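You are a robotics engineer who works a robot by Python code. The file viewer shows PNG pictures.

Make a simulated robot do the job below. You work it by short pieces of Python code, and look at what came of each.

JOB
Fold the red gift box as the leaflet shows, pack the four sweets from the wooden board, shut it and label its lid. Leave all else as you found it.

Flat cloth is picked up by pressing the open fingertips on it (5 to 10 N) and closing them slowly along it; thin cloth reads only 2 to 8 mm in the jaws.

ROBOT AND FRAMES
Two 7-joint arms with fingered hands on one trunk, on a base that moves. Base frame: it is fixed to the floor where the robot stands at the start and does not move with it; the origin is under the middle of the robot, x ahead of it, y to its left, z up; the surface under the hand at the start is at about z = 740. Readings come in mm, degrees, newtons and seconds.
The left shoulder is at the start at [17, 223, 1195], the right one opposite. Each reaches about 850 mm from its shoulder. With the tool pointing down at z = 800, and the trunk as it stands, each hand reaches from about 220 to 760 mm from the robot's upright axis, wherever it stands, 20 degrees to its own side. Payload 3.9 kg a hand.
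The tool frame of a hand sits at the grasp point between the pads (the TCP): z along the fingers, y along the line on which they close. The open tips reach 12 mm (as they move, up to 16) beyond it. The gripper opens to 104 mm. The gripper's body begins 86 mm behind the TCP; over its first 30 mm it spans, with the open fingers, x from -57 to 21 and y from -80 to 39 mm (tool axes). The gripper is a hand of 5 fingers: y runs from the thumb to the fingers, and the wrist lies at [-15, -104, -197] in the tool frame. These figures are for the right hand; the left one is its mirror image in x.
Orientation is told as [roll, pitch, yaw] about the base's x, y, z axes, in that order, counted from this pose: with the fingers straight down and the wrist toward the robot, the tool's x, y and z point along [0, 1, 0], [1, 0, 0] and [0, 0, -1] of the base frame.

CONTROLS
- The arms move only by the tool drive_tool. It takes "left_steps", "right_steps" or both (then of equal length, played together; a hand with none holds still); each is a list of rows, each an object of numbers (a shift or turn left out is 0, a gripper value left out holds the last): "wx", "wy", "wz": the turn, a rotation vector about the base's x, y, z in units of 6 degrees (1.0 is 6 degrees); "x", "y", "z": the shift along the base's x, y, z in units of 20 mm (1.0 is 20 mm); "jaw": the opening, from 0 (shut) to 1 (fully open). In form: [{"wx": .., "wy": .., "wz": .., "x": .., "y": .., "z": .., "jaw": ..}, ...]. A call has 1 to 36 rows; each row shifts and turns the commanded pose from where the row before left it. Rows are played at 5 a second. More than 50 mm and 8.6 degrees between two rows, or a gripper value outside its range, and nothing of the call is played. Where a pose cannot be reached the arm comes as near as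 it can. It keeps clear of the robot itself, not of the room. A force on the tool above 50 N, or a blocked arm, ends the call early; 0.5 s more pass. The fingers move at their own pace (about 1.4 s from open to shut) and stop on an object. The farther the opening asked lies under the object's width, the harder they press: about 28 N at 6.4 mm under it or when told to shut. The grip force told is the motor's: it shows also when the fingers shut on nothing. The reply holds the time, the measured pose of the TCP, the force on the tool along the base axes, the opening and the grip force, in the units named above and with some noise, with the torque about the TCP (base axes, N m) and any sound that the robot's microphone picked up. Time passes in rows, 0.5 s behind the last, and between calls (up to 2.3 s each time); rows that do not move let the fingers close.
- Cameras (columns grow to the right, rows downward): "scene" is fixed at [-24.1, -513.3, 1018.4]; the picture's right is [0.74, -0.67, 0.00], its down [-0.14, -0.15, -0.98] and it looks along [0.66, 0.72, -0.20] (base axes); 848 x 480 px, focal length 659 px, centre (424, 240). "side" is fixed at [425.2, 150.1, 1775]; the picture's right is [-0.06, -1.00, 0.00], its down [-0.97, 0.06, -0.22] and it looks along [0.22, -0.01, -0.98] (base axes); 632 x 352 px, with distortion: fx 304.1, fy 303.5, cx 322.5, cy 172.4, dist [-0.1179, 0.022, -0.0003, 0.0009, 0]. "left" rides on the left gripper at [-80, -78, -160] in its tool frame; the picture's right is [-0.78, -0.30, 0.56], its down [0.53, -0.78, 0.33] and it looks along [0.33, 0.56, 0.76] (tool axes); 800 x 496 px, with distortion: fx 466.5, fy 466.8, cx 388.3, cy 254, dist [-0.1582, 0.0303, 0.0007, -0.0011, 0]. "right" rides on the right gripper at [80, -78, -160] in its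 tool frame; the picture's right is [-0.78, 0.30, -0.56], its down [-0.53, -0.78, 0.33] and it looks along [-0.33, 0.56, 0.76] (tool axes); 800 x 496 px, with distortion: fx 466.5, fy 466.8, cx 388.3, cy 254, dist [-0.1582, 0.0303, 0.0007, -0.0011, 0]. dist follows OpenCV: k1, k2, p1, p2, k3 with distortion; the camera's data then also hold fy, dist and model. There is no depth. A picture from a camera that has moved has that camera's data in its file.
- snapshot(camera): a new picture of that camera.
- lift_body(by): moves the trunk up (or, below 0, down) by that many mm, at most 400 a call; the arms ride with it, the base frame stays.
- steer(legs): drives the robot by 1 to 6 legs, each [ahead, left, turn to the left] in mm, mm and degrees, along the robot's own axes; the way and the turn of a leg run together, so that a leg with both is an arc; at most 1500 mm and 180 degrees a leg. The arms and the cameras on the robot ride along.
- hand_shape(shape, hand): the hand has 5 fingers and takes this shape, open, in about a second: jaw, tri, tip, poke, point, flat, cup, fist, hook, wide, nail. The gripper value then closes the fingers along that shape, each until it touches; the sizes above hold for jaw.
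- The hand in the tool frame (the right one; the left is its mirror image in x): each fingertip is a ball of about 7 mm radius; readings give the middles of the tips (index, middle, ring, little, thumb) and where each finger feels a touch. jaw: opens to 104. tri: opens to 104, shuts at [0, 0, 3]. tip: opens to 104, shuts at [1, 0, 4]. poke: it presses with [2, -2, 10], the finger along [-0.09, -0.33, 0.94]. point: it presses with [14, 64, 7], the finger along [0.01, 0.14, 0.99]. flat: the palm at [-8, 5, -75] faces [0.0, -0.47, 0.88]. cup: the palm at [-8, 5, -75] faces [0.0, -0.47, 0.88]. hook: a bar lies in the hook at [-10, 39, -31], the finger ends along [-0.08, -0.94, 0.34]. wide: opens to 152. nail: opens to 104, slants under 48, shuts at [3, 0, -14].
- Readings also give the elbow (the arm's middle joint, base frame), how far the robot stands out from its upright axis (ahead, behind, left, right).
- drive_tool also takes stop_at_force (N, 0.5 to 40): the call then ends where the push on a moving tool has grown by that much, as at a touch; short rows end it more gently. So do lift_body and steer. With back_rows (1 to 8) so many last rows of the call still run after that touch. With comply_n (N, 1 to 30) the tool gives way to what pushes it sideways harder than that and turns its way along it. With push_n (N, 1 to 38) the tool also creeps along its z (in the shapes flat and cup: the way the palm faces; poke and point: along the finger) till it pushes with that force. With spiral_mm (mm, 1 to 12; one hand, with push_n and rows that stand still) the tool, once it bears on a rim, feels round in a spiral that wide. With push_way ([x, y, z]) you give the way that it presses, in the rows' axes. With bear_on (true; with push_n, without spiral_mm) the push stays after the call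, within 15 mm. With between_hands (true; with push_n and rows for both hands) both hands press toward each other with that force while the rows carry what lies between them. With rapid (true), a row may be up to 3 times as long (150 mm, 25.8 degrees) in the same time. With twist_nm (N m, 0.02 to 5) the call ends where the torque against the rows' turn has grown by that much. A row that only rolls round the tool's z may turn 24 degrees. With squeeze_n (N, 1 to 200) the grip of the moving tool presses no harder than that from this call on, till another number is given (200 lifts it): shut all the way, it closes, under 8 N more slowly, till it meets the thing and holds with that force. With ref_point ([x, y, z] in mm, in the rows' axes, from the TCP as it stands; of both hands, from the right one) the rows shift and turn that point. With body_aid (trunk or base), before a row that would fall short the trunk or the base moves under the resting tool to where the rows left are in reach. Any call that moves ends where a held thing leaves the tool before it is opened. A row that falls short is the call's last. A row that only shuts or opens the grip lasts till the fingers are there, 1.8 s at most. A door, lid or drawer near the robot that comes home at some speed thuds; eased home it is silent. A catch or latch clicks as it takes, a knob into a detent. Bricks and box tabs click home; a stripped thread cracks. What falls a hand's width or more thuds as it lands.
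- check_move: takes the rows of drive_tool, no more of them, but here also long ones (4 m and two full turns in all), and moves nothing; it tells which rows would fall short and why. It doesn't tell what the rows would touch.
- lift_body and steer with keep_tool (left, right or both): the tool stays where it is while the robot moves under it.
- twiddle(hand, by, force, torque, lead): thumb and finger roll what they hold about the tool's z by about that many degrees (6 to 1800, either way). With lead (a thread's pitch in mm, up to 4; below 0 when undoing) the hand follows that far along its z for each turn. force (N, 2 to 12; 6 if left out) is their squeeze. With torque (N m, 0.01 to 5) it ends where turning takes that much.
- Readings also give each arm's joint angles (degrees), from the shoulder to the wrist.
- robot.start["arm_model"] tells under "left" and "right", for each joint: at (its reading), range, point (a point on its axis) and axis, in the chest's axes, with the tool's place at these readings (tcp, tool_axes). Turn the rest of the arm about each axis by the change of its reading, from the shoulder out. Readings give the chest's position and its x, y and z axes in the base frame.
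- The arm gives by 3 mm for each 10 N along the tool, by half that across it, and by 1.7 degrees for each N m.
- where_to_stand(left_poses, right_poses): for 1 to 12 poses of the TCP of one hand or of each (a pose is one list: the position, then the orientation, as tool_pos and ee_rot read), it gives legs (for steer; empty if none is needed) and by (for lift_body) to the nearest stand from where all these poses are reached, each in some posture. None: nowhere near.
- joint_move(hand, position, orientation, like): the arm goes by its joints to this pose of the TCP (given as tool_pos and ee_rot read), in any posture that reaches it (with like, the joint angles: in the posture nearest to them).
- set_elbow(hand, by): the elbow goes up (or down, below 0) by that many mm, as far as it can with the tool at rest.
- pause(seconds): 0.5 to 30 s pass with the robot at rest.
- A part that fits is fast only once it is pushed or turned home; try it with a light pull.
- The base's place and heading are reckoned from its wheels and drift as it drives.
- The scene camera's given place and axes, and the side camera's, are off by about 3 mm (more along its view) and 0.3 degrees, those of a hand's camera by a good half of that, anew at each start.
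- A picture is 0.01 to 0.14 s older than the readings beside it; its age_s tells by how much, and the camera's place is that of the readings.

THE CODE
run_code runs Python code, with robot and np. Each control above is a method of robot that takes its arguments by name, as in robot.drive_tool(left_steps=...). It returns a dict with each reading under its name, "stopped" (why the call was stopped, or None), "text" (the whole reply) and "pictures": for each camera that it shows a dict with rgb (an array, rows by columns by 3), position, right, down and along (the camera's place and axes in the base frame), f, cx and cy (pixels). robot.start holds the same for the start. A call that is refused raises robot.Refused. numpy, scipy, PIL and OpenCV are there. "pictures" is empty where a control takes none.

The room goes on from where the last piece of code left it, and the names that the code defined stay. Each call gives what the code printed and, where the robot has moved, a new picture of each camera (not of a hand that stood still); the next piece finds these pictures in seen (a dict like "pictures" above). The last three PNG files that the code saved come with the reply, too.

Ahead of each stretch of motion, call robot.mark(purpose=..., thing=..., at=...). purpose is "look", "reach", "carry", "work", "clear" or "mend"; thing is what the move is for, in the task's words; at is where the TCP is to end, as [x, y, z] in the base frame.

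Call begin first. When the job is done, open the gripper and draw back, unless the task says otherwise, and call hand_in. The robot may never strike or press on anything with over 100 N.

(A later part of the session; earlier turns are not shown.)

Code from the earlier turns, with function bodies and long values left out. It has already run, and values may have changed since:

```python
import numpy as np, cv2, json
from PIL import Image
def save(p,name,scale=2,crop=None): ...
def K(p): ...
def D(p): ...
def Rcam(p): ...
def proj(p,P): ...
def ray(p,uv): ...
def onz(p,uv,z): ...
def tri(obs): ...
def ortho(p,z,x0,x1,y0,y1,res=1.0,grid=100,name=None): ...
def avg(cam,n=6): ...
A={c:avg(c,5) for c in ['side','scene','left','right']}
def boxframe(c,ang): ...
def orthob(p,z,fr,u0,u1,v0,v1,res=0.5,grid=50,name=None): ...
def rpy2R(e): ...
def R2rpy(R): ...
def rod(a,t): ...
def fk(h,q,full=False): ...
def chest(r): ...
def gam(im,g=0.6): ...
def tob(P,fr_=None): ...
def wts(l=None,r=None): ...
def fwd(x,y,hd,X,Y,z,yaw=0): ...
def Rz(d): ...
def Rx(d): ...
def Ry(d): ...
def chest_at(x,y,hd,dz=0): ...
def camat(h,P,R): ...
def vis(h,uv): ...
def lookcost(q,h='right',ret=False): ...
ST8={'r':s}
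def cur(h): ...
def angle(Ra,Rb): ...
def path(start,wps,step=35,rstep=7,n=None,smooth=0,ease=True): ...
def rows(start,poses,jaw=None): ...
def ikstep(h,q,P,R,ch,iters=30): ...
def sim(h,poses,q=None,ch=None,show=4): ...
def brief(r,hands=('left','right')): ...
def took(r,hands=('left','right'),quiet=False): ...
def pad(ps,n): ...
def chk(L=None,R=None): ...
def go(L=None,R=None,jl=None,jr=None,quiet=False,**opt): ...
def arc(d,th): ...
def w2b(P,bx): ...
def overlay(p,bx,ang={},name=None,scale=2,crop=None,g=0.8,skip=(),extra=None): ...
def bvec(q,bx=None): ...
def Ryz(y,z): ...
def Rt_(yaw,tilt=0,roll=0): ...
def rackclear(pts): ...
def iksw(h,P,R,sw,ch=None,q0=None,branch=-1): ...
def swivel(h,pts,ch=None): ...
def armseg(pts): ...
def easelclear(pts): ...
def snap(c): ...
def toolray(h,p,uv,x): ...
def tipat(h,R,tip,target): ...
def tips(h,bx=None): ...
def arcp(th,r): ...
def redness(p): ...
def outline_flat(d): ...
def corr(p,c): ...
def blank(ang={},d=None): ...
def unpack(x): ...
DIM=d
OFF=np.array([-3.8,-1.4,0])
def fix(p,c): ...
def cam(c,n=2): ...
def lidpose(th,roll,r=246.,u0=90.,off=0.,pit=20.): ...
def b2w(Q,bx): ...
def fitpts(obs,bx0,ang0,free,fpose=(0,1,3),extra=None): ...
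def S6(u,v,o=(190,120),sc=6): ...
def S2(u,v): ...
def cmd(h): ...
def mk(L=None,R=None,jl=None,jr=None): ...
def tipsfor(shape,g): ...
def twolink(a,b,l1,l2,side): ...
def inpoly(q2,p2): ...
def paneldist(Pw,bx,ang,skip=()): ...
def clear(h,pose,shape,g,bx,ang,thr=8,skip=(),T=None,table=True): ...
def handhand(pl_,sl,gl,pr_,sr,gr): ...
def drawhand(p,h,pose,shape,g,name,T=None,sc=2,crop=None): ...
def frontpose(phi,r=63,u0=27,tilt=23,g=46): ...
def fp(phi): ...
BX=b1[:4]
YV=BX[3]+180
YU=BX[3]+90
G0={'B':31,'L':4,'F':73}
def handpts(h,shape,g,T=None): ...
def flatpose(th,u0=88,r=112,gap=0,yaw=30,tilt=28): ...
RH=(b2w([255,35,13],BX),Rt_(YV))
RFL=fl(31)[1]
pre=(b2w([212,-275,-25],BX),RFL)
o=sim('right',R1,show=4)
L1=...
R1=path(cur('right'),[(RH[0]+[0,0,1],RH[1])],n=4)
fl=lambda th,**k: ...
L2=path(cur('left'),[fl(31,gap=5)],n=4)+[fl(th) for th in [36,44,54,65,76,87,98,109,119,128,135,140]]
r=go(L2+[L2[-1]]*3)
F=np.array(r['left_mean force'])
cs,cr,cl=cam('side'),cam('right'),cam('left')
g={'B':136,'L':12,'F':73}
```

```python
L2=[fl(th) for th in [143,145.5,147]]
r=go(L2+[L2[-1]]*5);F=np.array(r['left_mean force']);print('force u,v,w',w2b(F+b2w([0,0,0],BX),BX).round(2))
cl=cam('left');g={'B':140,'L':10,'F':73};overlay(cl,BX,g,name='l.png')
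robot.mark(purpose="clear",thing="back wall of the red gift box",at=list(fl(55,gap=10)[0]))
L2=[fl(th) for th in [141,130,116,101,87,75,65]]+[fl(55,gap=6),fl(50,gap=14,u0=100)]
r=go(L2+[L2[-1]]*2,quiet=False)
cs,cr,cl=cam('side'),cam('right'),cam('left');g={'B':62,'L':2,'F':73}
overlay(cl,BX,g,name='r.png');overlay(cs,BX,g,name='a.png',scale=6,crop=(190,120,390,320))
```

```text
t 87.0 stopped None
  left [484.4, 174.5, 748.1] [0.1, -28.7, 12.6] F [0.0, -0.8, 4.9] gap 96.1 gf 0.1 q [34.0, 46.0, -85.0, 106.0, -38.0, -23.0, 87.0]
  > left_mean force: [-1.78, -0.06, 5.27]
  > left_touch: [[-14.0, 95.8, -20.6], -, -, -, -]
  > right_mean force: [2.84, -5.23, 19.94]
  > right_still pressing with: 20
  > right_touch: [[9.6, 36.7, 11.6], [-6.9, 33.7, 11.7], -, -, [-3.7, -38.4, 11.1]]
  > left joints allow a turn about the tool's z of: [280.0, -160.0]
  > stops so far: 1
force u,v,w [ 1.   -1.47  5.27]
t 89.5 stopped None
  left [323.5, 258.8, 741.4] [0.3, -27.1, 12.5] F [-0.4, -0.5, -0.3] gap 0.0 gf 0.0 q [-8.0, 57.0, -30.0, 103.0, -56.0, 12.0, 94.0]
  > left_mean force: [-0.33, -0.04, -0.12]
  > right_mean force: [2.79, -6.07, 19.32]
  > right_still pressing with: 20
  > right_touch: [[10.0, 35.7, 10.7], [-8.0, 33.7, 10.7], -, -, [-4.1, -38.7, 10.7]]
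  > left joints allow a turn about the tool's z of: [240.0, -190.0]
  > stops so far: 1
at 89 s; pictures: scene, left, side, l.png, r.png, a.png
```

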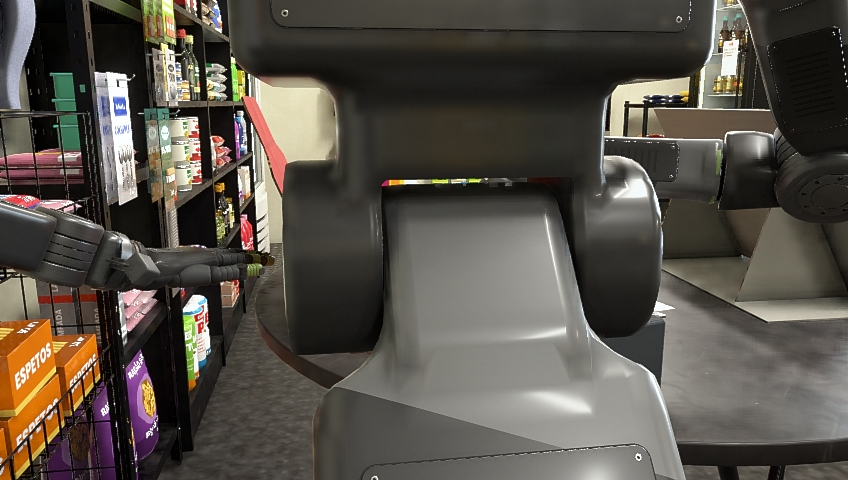

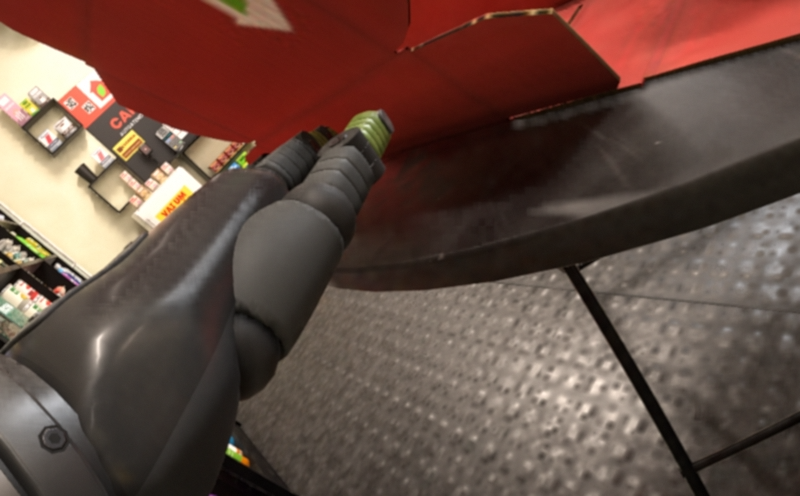

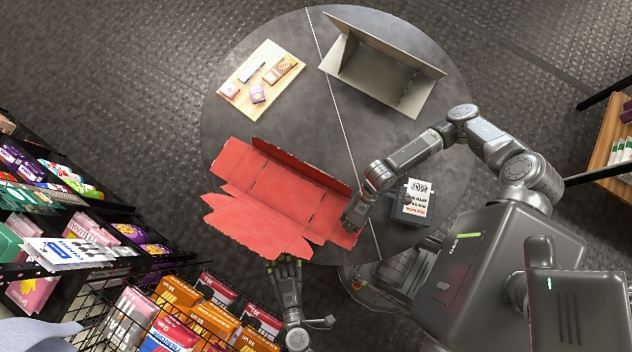

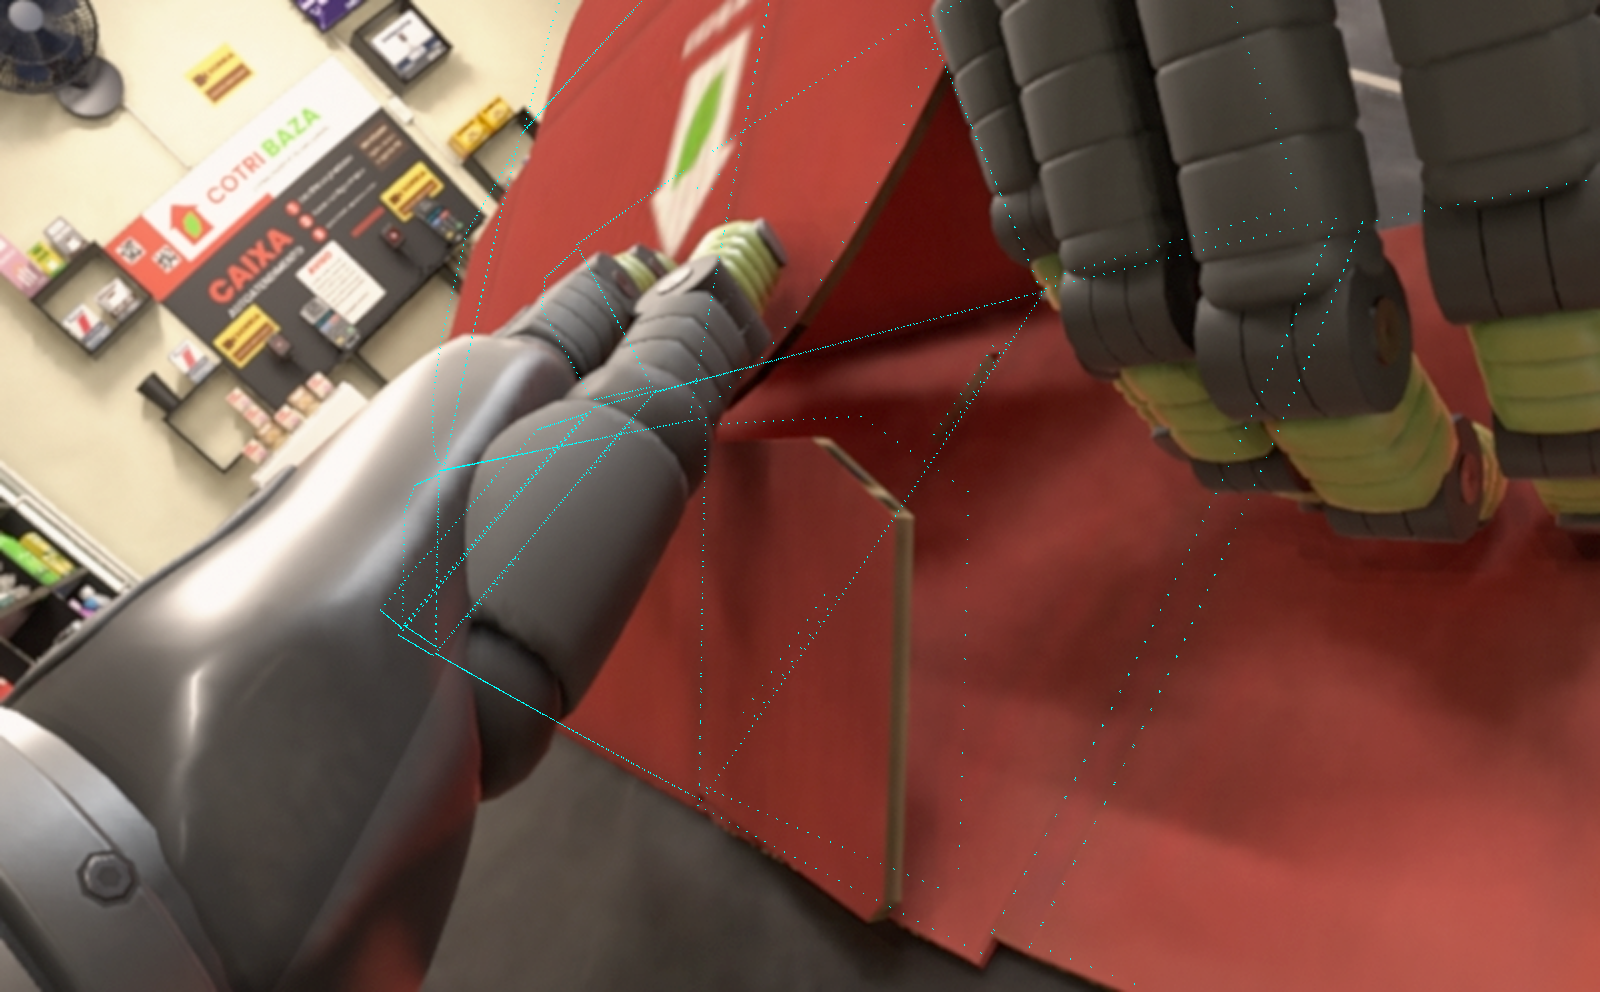

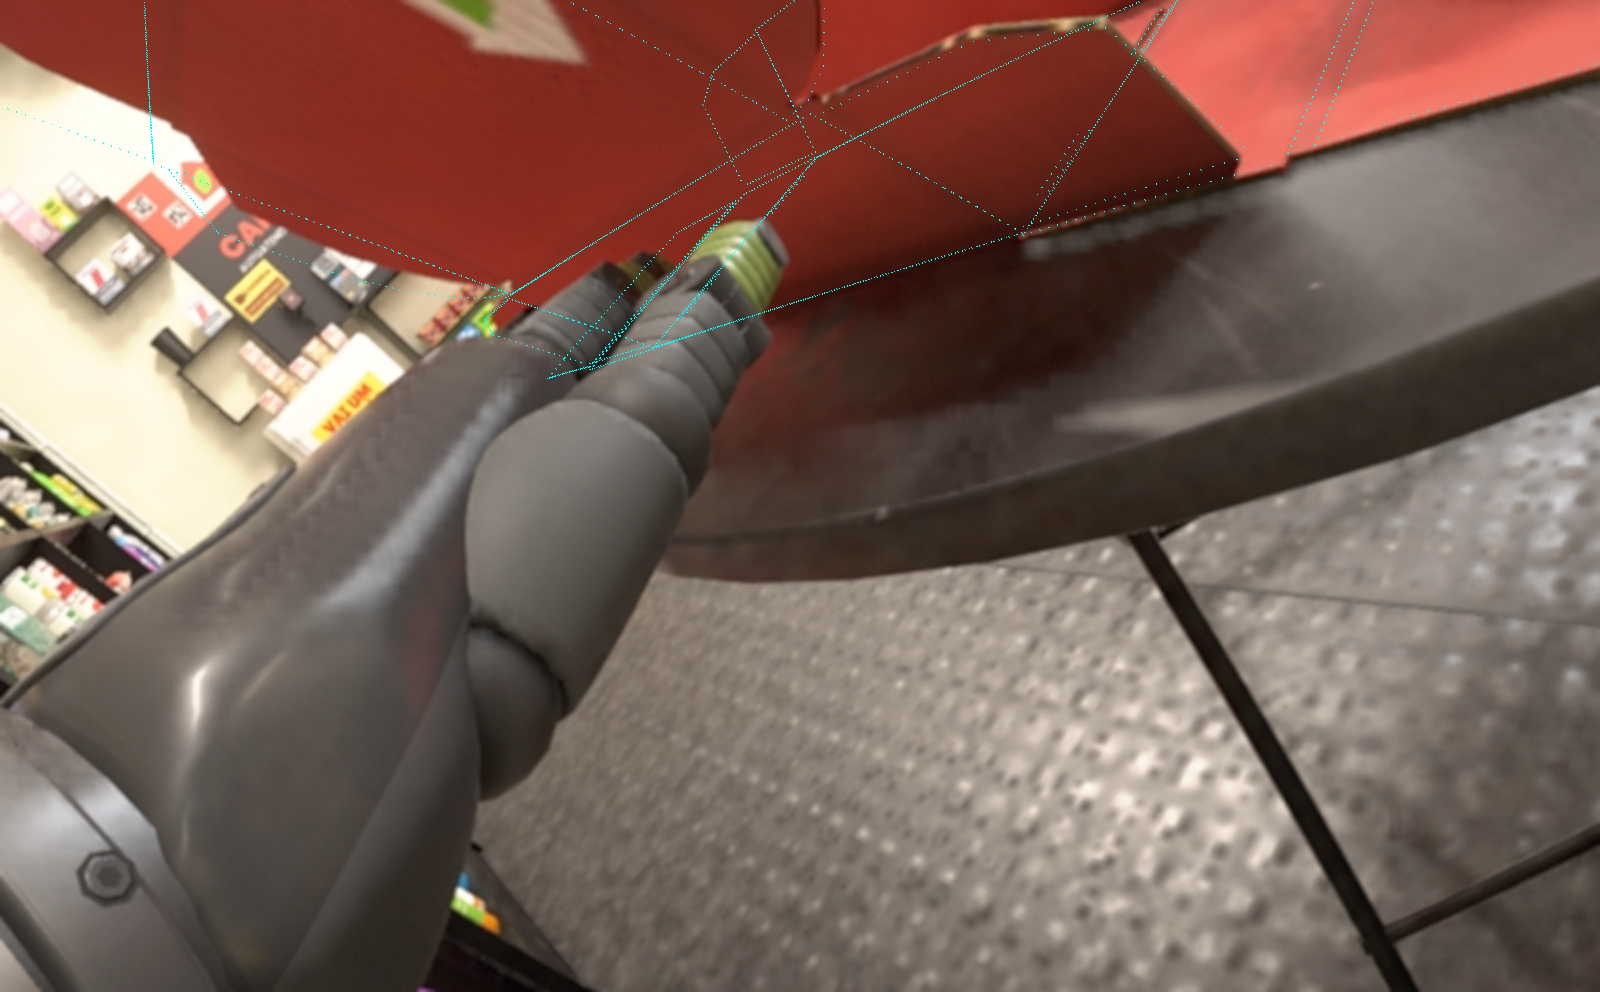

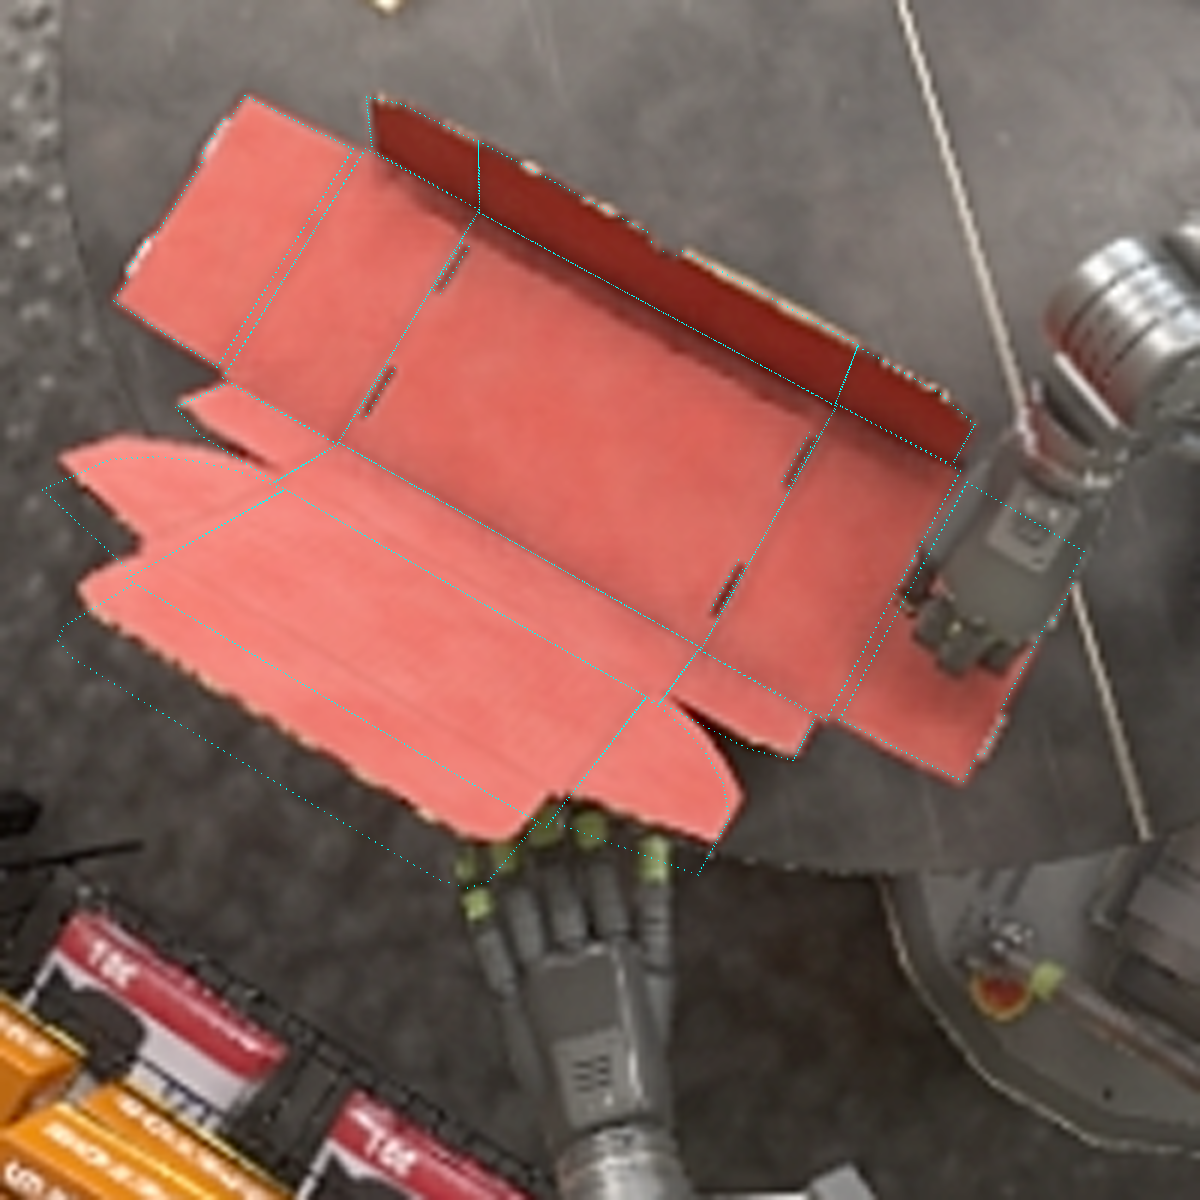

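```python
G0={'B':63,'L':6,'F':73}
RB=np.array(ST8['r']['robot x, y, heading'])
def rob(X,Y,z): return np.array([RB[0],RB[1],0])+Rz(RB[2])@np.array([X,Y,0.])+[0,0,z]
def torob(P): return (np.asarray(P)-[RB[0],RB[1],0])@Rz(RB[2])
def wallpt(r,u0,F=73,bx=None): return b2w([u0,DIM['b']+r*np.cos(np.radians(F))+1,r*np.sin(np.radians(F))],bx or BX)
RG=Rt_(YV,17)
R1=path(cur('right'),[(b2w([250,45,100],BX),Rt_(YV,3)),(b2w([150,95,125],BX),Rt_(YV,10)),(wallpt(115,40),RG),(wallpt(55,40),RG)],smooth=2,step=32)
LW=(rob(330,335,900),Rt_(RB[2]-10))
L1=path(cur('left'),[(b2w([215,-290,20],BX),cur('left')[1]),(b2w([215,-335,110],BX),Rt_(35,15)),LW],smooth=2,n=len(R1))
for i,(p_,q_) in enumerate(zip(R1,L1)): print(i,clear('right',p_,'jaw',50,BX,G0,thr=10)[:3],clear('left',q_,'flat',0,BX,G0,thr=15)[:3])
o=sim('right',R1,show=4);print([round(easelclear(x[3])) for x in o]);qr=o[-1][0]
o=sim('left',L1,show=4);print([round(rackclear(x[3])) for x in o]);chk(L1,R1)
C2=rob(482,5,742.2);BX2=(C2[0],C2[1],742.2,RB[2]-180)
def turnposes(bx0,bx1,pose,n=16,lead=2.0):
    out=[];bs=[];w=np.ones(n);w[0]=w[-1]=0.4;w[1]=w[-2]=0.8;T=np.cumsum(w)/w.sum();c0=np.array([bx0[0],bx0[1],0])
    for t in T:
        f=1-(1-t)**lead if lead else t;c=c0+(np.array([bx1[0],bx1[1],0])-c0)*f;Rr=Rz((bx1[3]-bx0[3])*t)
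        out.append((c+Rr@(pose[0]-c0),Rr@pose[1]));bs.append((c[0],c[1],bx0[2],bx0[3]+(bx1[3]-bx0[3])*t))
    return out,bs
BOARD=np.array([[860,375],[995,525],[1217,325],[1087,177]],float)+OFF[:2]
BOARD=np.array([onz(fix(A['side'],'side'),uv,752)[:2] for uv in [(254.5,122),(216,92),(268,38.5),(306.5,65)]]);print(BOARD.round())
T1,bs=turnposes(BX,BX2,R1[-1],lead=4)
def segd(P,poly):
    a=poly;ab=np.roll(poly,-1,0)-a;t=np.clip(((P[:,None]-a)*ab).sum(2)/(ab*ab).sum(1),0,1);d=np.linalg.norm(P[:,None]-a-t[...,None]*ab,axis=2).min(1);d[inpoly(poly,P)]*=-1;return d
for p_,b_ in zip(T1,bs):
    Im_=b2w(blank(G0)[0]['Im'],b_)[:,:2];print(round(b_[3]),round(min(segd(Im_,BOARD).min(),segd(BOARD,Im_).min())),handhand(LW,'jaw',104,p_,'jaw',2),clear('left',LW,'jaw',104,b_,G0,thr=30))
o=sim('right',T1,q=qr,show=5);print([round(easelclear(x[3])) for x in o])
```

```text
0 [] []
1 [] []
2 [] []
3 [] []
4 [] []
5 [] []
6 [] []
7 [] []
8 [] []
9 [] []
10 [] []
11 [] []
12 [] []
right 0 [ 27.  39. -61. 119.  60. -61. -31.] err 0 0 elbow [ 739. -289.  960.]
right 4 [ 35.  44. -53. 119.  78. -64. -36.] err 0 0 elbow [ 771. -284.  996.]
right 8 [ 42.  39. -47.  92.  97. -68. -61.] err 0 0 elbow [ 772. -243. 1002.]
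right 12 [ 43.  29. -47.  70.  99. -68. -77.] err 0 0 elbow [ 744. -196.  983.]
[146, 136, 125, 115, 107, 101, 96, 94, 95, 102, 112, 123, 132]
left 0 [-14.  57. -24. 104. -53.  15.  91.] err 0 0 elbow [-103.   85. 1013.]
left 4 [-42.  62.   2. 114. -45.  15.  86.] err 0 0 elbow [-153.   44. 1071.]
left 8 [-65.  67.  30. 132.  33. -19.  27.] err 0 0 elbow [-172.   45. 1134.]
left 12 [-65.  83.  44. 135.  47. -47.  44.] err 0 0 elbow [-143.  128. 1174.]
[118, 115, 107, 102, 109, 116, 122, 127, 131, 135, 144, 153, 159]
check: every row is in reach
left fingertips at the last pose, as now bent (base frame): [[292.0, 349.0, 924.0], [284.0, 371.0, 920.0], [261.0, 380.0, 924.0], [230.0, 380.0, 936.0], [286.0, 301.0, 947.0]]
right fingertips at the last pose, as now bent (base frame): [[624.0, 183.0, 797.0], [632.0, 198.0, 797.0], [641.0, 211.0, 801.0], [650.0, 223.0, 813.0], [684.0, 153.0, 778.0]]
[[ 851.  367.]
 [ 983.  514.]
 [1204.  315.]
 [1073.  169.]]
-35 72 (386, 'f0', 'f0') []
-40 51 (380, 'f0', 'f0') []
-46 21 (371, 'f0', 'f0') []
-53 5 (362, 'f0', 'f0') []
-59 11 (353, 'f0', 'f0') []
-65 17 (344, 'f0', 'f0') []
-72 13 (334, 'f0', 'f0') []
-78 11 (316, 'cam', 'cam') []
-84 24 (291, 'cam', 'cam') []
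-91 41 (266, 'cam', 'cam') []
-97 61 (241, 'cam', 'cam') []
-103 84 (217, 'cam', 'cam') []
-110 109 (194, 'cam', 'cam') []
-116 136 (173, 'cam', 'cam') []
-121 159 (158, 'cam', 'cam') []
-124 171 (151, 'cam', 'cam') []
right 0 [ 41.  30. -47.  74.  98. -65. -74.] err 0 0 elbow [ 745. -209.  980.]
right 5 [ 23.  38. -48. 108.  53. -40. -15.] err 0 0 elbow [ 731. -301.  952.]
right 10 [  2.  13. -40. 117.  -6. -57.  20.] err 0 0 elbow [ 572. -306.  873.]
right 15 [ -4. -10. -42. 106. -45. -65.  40.] err 0 0 elbow [ 441. -258.  876.]
[128, 124, 125, 129, 138, 157, 185, 219, 255, 292, 322, 346, 366, 380, 388, 391]
at 89 s; pictures: scene, side
```

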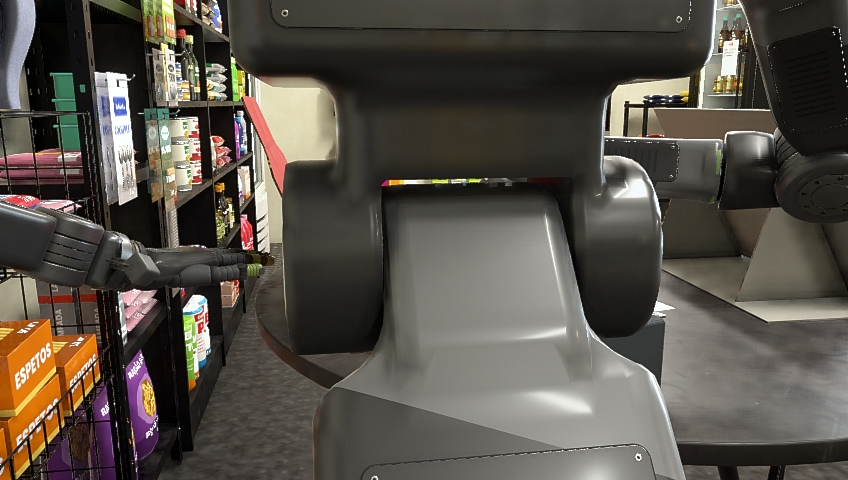

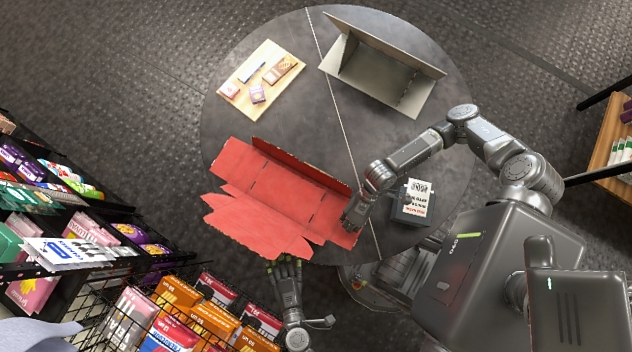

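```python
print(DIM,BX,G0,RB,BX2)
ps=cam('side',4)
overlay(ps,BX,G0,'a.png',scale=4,crop=(150,60,450,340))
Image.fromarray(gam(cam('right')['rgb'],0.7)).save('b.png')
Image.fromarray(gam(cam('left')['rgb'],0.7)).save('c.png')
```

```text
{'a': 120.5, 'b': np.float64(78.75598225881035), 'hf': np.float64(78.08254089074849), 'hb': 78.0, 'ae': 119.5, 'el': np.float64(75.24111901931495), 'ho': 80.0, 'st': 6.5, 'hi': np.float64(76.54668481250279), 'al': 112.0, 'dl': np.float64(154.2489223355047), 'wl': np.float64(68.51793181152854), 'af': np.float64(107.73220595445703), 'fl': np.float64(73.7166082252619), 's0': np.float64(114.33300423568977), 's1': np.float64(118.85324828698006), 'v0': np.float64(25.45840124168604), 'v1': np.float64(58.02717929622613)} (np.float64(596.0250154674718), np.float64(257.44101309049796), np.float64(742.2), np.float64(-32.24130197394525)) {'B': 63, 'L': 6, 'F': 73} [ 315.4 -173.6   56.5] (np.float64(577.2641978100762), np.float64(231.09265116293537), 742.2, np.float64(-123.5))
at 89 s; pictures: a.png, b.png, c.png
```

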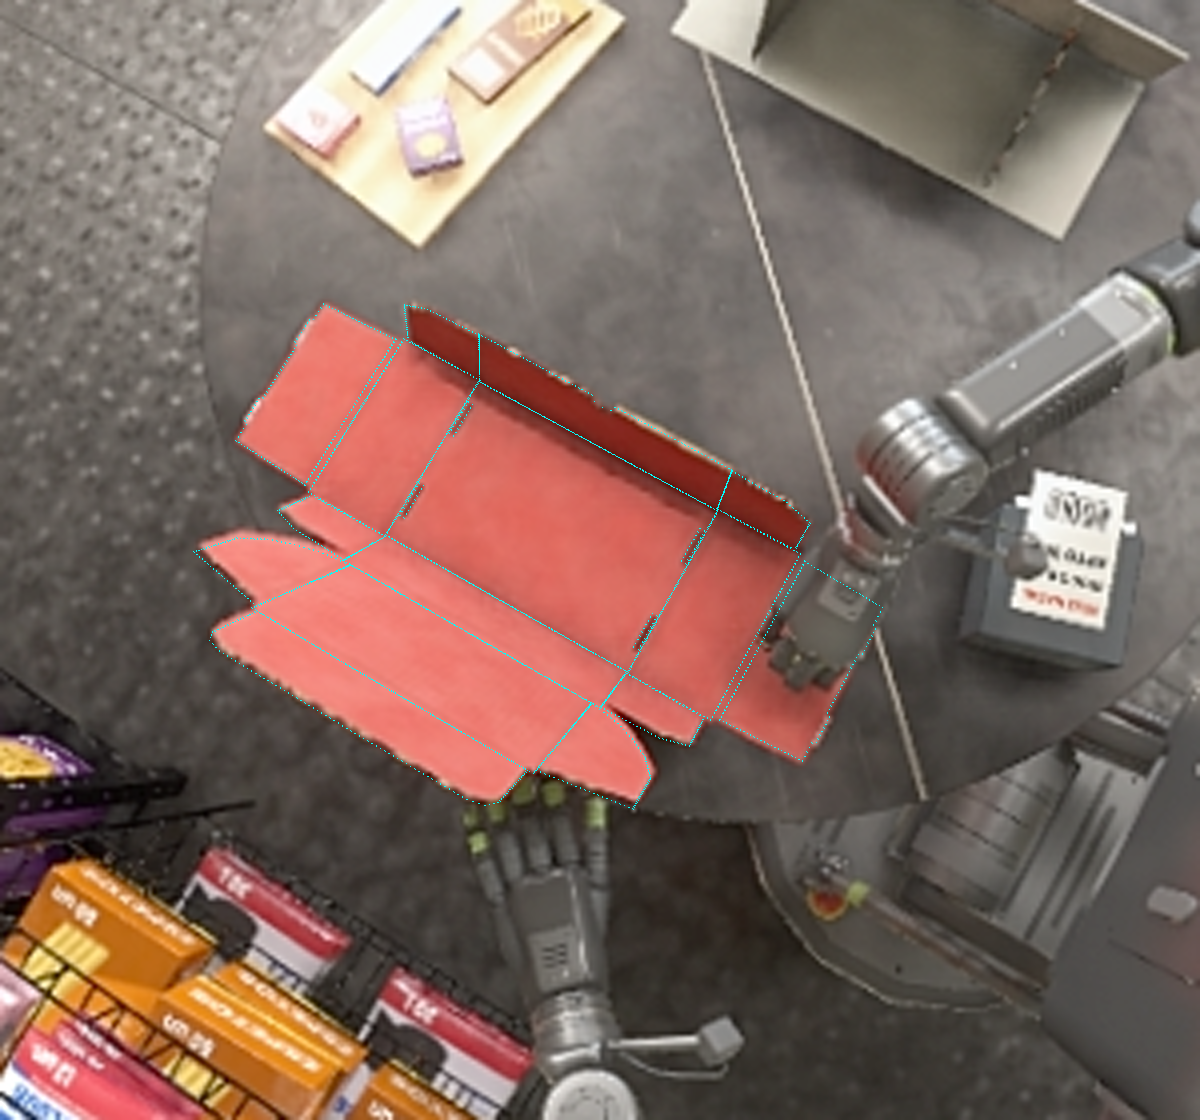

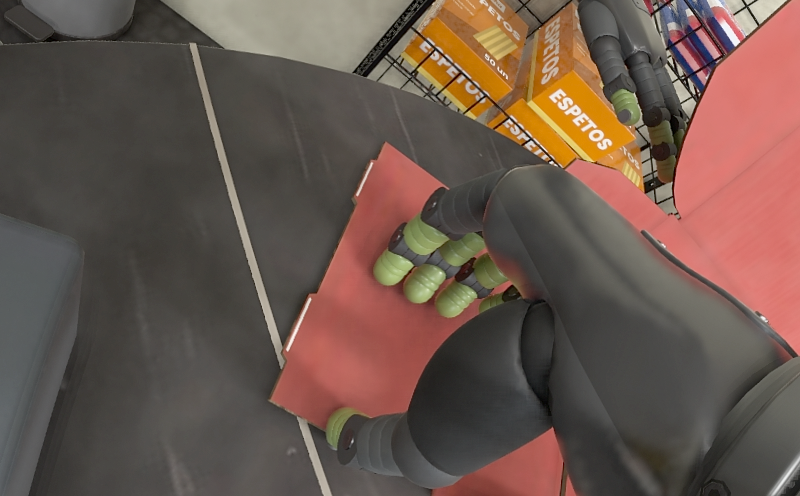

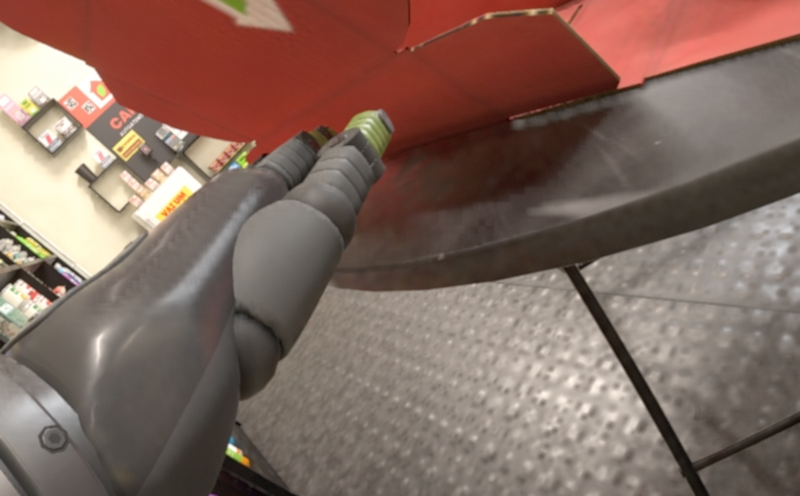

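View /workdir/runs/start0/leaf.png

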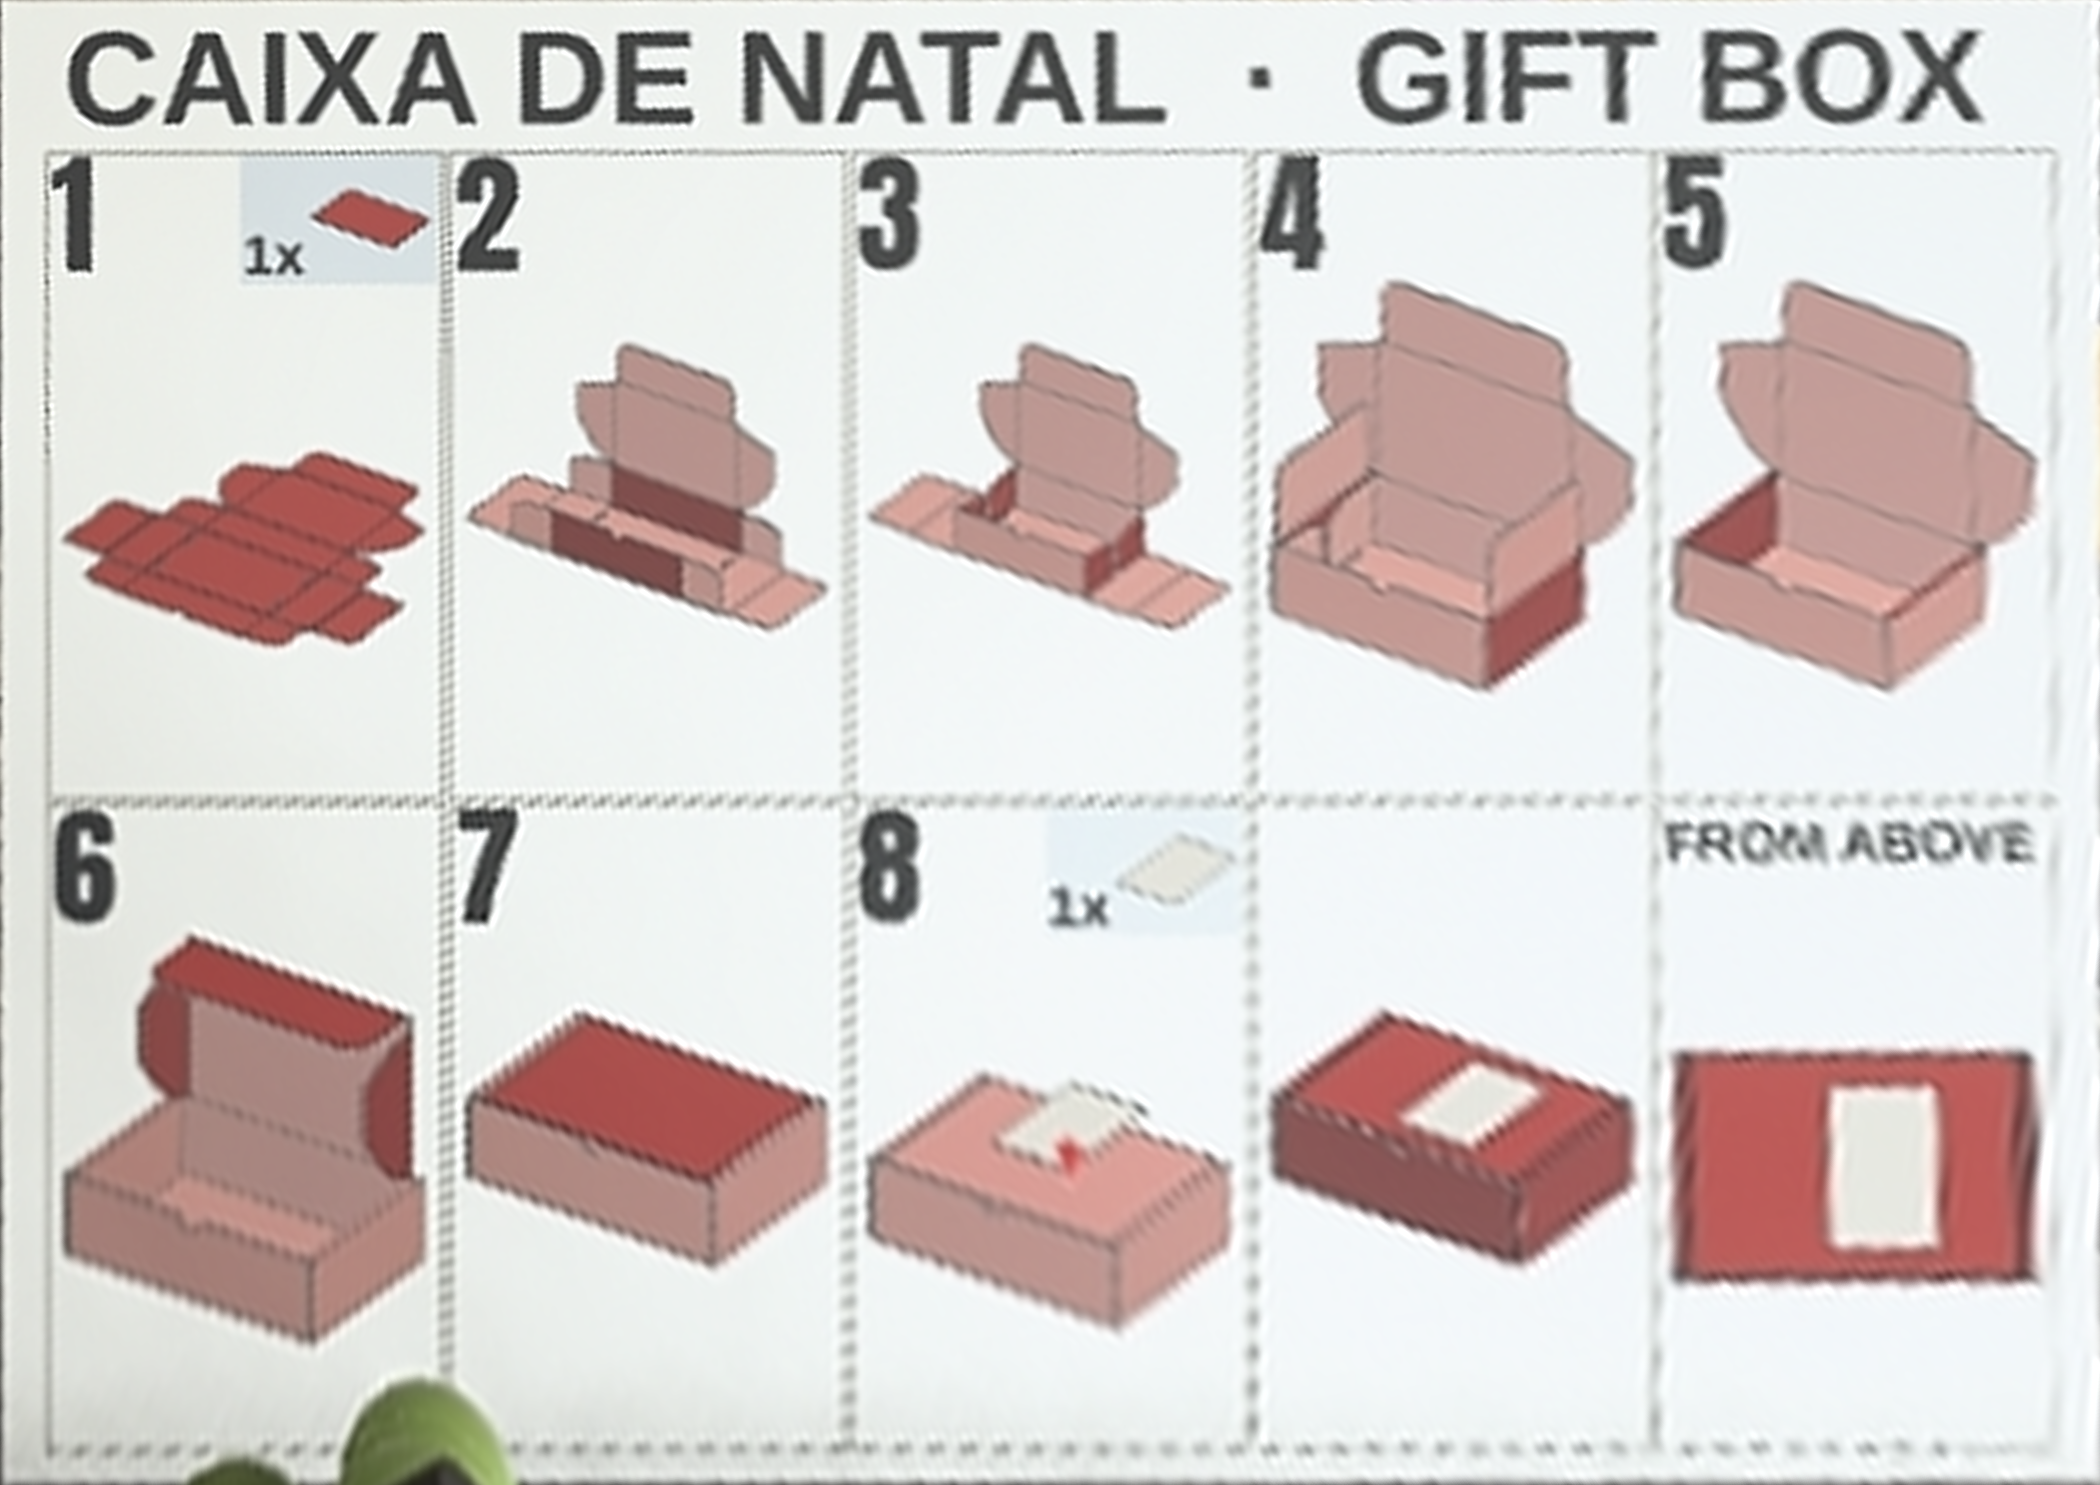

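```python
print('R1',[(p.round().tolist(),np.round(R2rpy(r)).tolist()) for p,r in R1])
print('L1',[(p.round().tolist(),np.round(R2rpy(r)).tolist()) for p,r in L1])
print('LW',LW,'YV',YV,'YU',YU)
print(ST8['r']['text'])
```

```text
R1 [([493.0, 24.0, 776.0], [-0.0, -2.0, 148.0]), ([497.0, 24.0, 801.0], [-0.0, -2.0, 148.0]), ([506.0, 27.0, 825.0], [-0.0, -3.0, 148.0]), ([522.0, 35.0, 843.0], [0.0, -4.0, 148.0]), ([545.0, 49.0, 853.0], [0.0, -6.0, 148.0]), ([570.0, 65.0, 860.0], [0.0, -8.0, 148.0]), ([595.0, 83.0, 863.0], [0.0, -10.0, 148.0]), ([617.0, 104.0, 862.0], [0.0, -12.0, 148.0]), ([637.0, 126.0, 858.0], [0.0, -14.0, 148.0]), ([653.0, 146.0, 850.0], [0.0, -16.0, 148.0]), ([661.0, 161.0, 834.0], [0.0, -17.0, 148.0]), ([660.0, 168.0, 814.0], [0.0, -17.0, 148.0]), ([656.0, 172.0, 795.0], [0.0, -17.0, 148.0])]
L1 [([307.0, 253.0, 745.0], [0.0, -27.0, 12.0]), ([286.0, 247.0, 750.0], [0.0, -27.0, 12.0]), ([263.0, 240.0, 757.0], [0.0, -27.0, 12.0]), ([244.0, 235.0, 766.0], [0.0, -27.0, 12.0]), ([230.0, 236.0, 780.0], [-0.0, -25.0, 17.0]), ([221.0, 240.0, 798.0], [-0.0, -22.0, 22.0]), ([213.0, 245.0, 817.0], [-0.0, -20.0, 26.0]), ([206.0, 250.0, 835.0], [-0.0, -17.0, 31.0]), ([203.0, 256.0, 852.0], [-0.0, -15.0, 35.0]), ([205.0, 264.0, 866.0], [-0.0, -10.0, 39.0]), ([210.0, 273.0, 880.0], [-0.0, -6.0, 42.0]), ([214.0, 280.0, 891.0], [-0.0, -2.0, 45.0]), ([218.0, 286.0, 900.0], [0.0, 0.0, 46.0])]
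LW (array([218.18745476, 286.48121136, 900.        ]), array([[-0.72537437,  0.68835458,  0.        ],
       [ 0.68835458,  0.72537437,  0.        ],
       [ 0.        ,  0.        , -1.        ]])) YV 147.75869802605476 YU 57.75869802605475
time: 89.5
left_tool_pos: [323.5, 258.8, 741.4]
left_ee_rot: [0.3, -27.1, 12.5]
left_wrist_force: [-0.4, -0.5, -0.3]
left_mean force: [-0.33, -0.04, -0.12]
left_moment: [0.03, -0.03, -0.01]
left_finger_gap: 0.0
left_finger_force: 0.0
left_shape: flat
left_fingertips: [[-10.6, 95.7, -23.6], [10.3, 105.6, -20.0], [32.5, 97.7, -24.5], [55.3, 76.3, -36.0], [-39.4, 57.4, -47.6]]
left_joint angles: [-7.6, 56.9, -30.1, 103.1, -55.7, 12.4, 94.2]
left_elbow: [-94.4, 103.5, 1009.1]
right_tool_pos: [490.8, 24.4, 754.2]
right_ee_rot: [-0.2, -1.4, 147.7]
right_wrist_force: [2.5, -6.4, 19.8]
right_mean force: [2.79, -6.07, 19.32]
right_still pressing with: 20
right_moment: [0.21, 0.23, -0.13]
right_finger_gap: 54.0
right_finger_force: 0.1
right_shape: jaw
right_fingertips: [[6.4, 34.1, 3.0], [-11.0, 34.7, 3.2], [-27.0, 35.0, 0.5], [-42.0, 36.6, -11.8], [0.2, -36.1, 3.2]]
right_touch: [[10.0, 35.7, 10.7], [-8.0, 33.7, 10.7], -, -, [-4.1, -38.7, 10.7]]
right_joint angles: [25.6, 38.1, -62.5, 115.6, 58.1, -58.1, -33.0]
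right_elbow: [731.9, -289.8, 950.6]
left joints allow a turn about the tool's z of: [240.0, -190.0]
trunk travel left (down, up): [-311.0, 81.0]
robot x, y, heading: [315.4, -173.6, 56.5]
stands out: [454.0, 362.0, 571.0, 485.0]
chest position: [300.7, -194.7, 1195.9]
chest axes: [[0.5537, 0.8324, -0.0231], [-0.8326, 0.5538, -0.0001], [0.0126, 0.0193, 0.9997]]
stops so far: 1
at 89 s; pictures: none, as the robot has not moved
```

```python
for i,p in enumerate(R1): 
    c=clear('right',p,'jaw',45,BX,G0,thr=7)
    if c: print('R',i,c[:4])
for i,p in enumerate(L1): 
    c=clear('left',p,'flat',0,BX,G0,thr=10)
    if c: print('L',i,c[:4])
def turn2(bx0,bx1,pose,bump,n=18):
    w=np.ones(n);w[0]=w[-1]=0.4;w[1]=w[-2]=0.8;T=np.cumsum(w)/w.sum();c0=np.array([bx0[0],bx0[1],0]);out=[];bs=[]
    for t in T:
        c=c0+(np.array([bx1[0],bx1[1],0])-c0)*t+np.r_[bump,0]*np.sin(np.pi*t**0.75);a=(bx1[3]-bx0[3])*t**1.15;Rr=Rz(a)
        out.append((c+Rr@(pose[0]-c0),Rr@pose[1]));bs.append((c[0],c[1],bx0[2],bx0[3]+a))
    return out,bs
def boardclear(b,ang):
    pl=blank(ang)[0];o=[]
    for k in ('Im','Sm'):
        q=b2w(pl[k],b)[:,:2];e=np.vstack([a+np.linspace(0,1,20)[:,None]*(b_-a) for a,b_ in zip(q,np.roll(q,-1,0))]);o.append(segd(e,np.array(BOARD,float)).min())
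    return min(o)
c2=rob(482,5,0);BX2=(c2[0],c2[1],742.2,RB[2]-180)
print(BOARD, torob(np.r_[BX[:2],0]))
for bump in ((-25,-10),(-35,-10),(-40,-15)):
    T1,bs=turn2(BX,BX2,R1[-1],np.array(bump,float))
    print(bump,[round(boardclear(b,G0)) for b in bs])
T1,bs=turn2(BX,BX2,R1[-1],np.array((-35,-10.)))
o=sim('right',R1+T1,show=3)
print('easel',min(easelclear(x[3]) for x in o))
print([torob(p[0]).round().tolist() for p in T1])
```

```text
[[ 851.01797134  367.16952384]
 [ 982.93194962  514.1169979 ]
 [1203.82758543  315.40122416]
 [1072.65512575  168.64721358]] [514.32631459   3.8982556    0.        ]
(-25, -10) [80, 70, 53, 31, 16, 22, 30, 33, 28, 25, 35, 50, 69, 89, 112, 138, 159, 171]
(-35, -10) [82, 74, 58, 38, 25, 30, 37, 42, 37, 33, 40, 55, 72, 92, 114, 139, 160, 171]
(-40, -15) [82, 74, 58, 39, 31, 37, 44, 48, 43, 39, 46, 60, 77, 95, 117, 140, 160, 171]
right 0 [ 27.  39. -61. 119.  60. -61. -31.] err 0 0 elbow [ 739. -289.  960.]
right 3 [ 33.  43. -55. 123.  71. -65. -31.] err 0 0 elbow [ 764. -284.  987.]
right 6 [ 38.  44. -49. 108.  89. -65. -49.] err 0 0 elbow [ 777. -273. 1004.]
right 9 [ 43.  36. -47.  84.  99. -69. -67.] err 0 0 elbow [ 766. -225.  999.]
right 12 [ 43.  29. -47.  70.  99. -68. -77.] err 0 0 elbow [ 744. -196.  983.]
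right 15 [ 35.  34. -49.  87.  91. -55. -61.] err 0 0 elbow [ 745. -241.  970.]
right 18 [ 27.  38. -51. 104.  66. -42. -29.] err 0 0 elbow [ 738. -282.  959.]
right 21 [ 15.  31. -46. 115.  30. -46.   2.] err 0 0 elbow [ 684. -305.  917.]
right 24 [  3.  16. -41. 118.   0. -56.  16.] err 0 0 elbow [ 591. -307.  878.]
right 27 [ -3.  -0. -41. 114. -27. -61.  28.] err 0 0 elbow [ 493. -288.  867.]
right 30 [ -4. -11. -42. 106. -45. -65.  39.] err 0 0 elbow [ 440. -259.  876.]
easel 94.16183949472672
[[468.0, -87.0, 795.0], [455.0, -79.0, 795.0], [440.0, -70.0, 795.0], [426.0, -62.0, 795.0], [414.0, -53.0, 795.0], [403.0, -45.0, 795.0], [394.0, -37.0, 795.0], [386.0, -29.0, 795.0], [380.0, -21.0, 795.0], [375.0, -13.0, 795.0], [372.0, -4.0, 795.0], [370.0, 4.0, 795.0], [370.0, 12.0, 795.0], [372.0, 20.0, 795.0], [375.0, 28.0, 795.0], [379.0, 36.0, 795.0], [384.0, 42.0, 795.0], [386.0, 45.0, 795.0]]
at 89 s; pictures: none, as the robot has not moved
```

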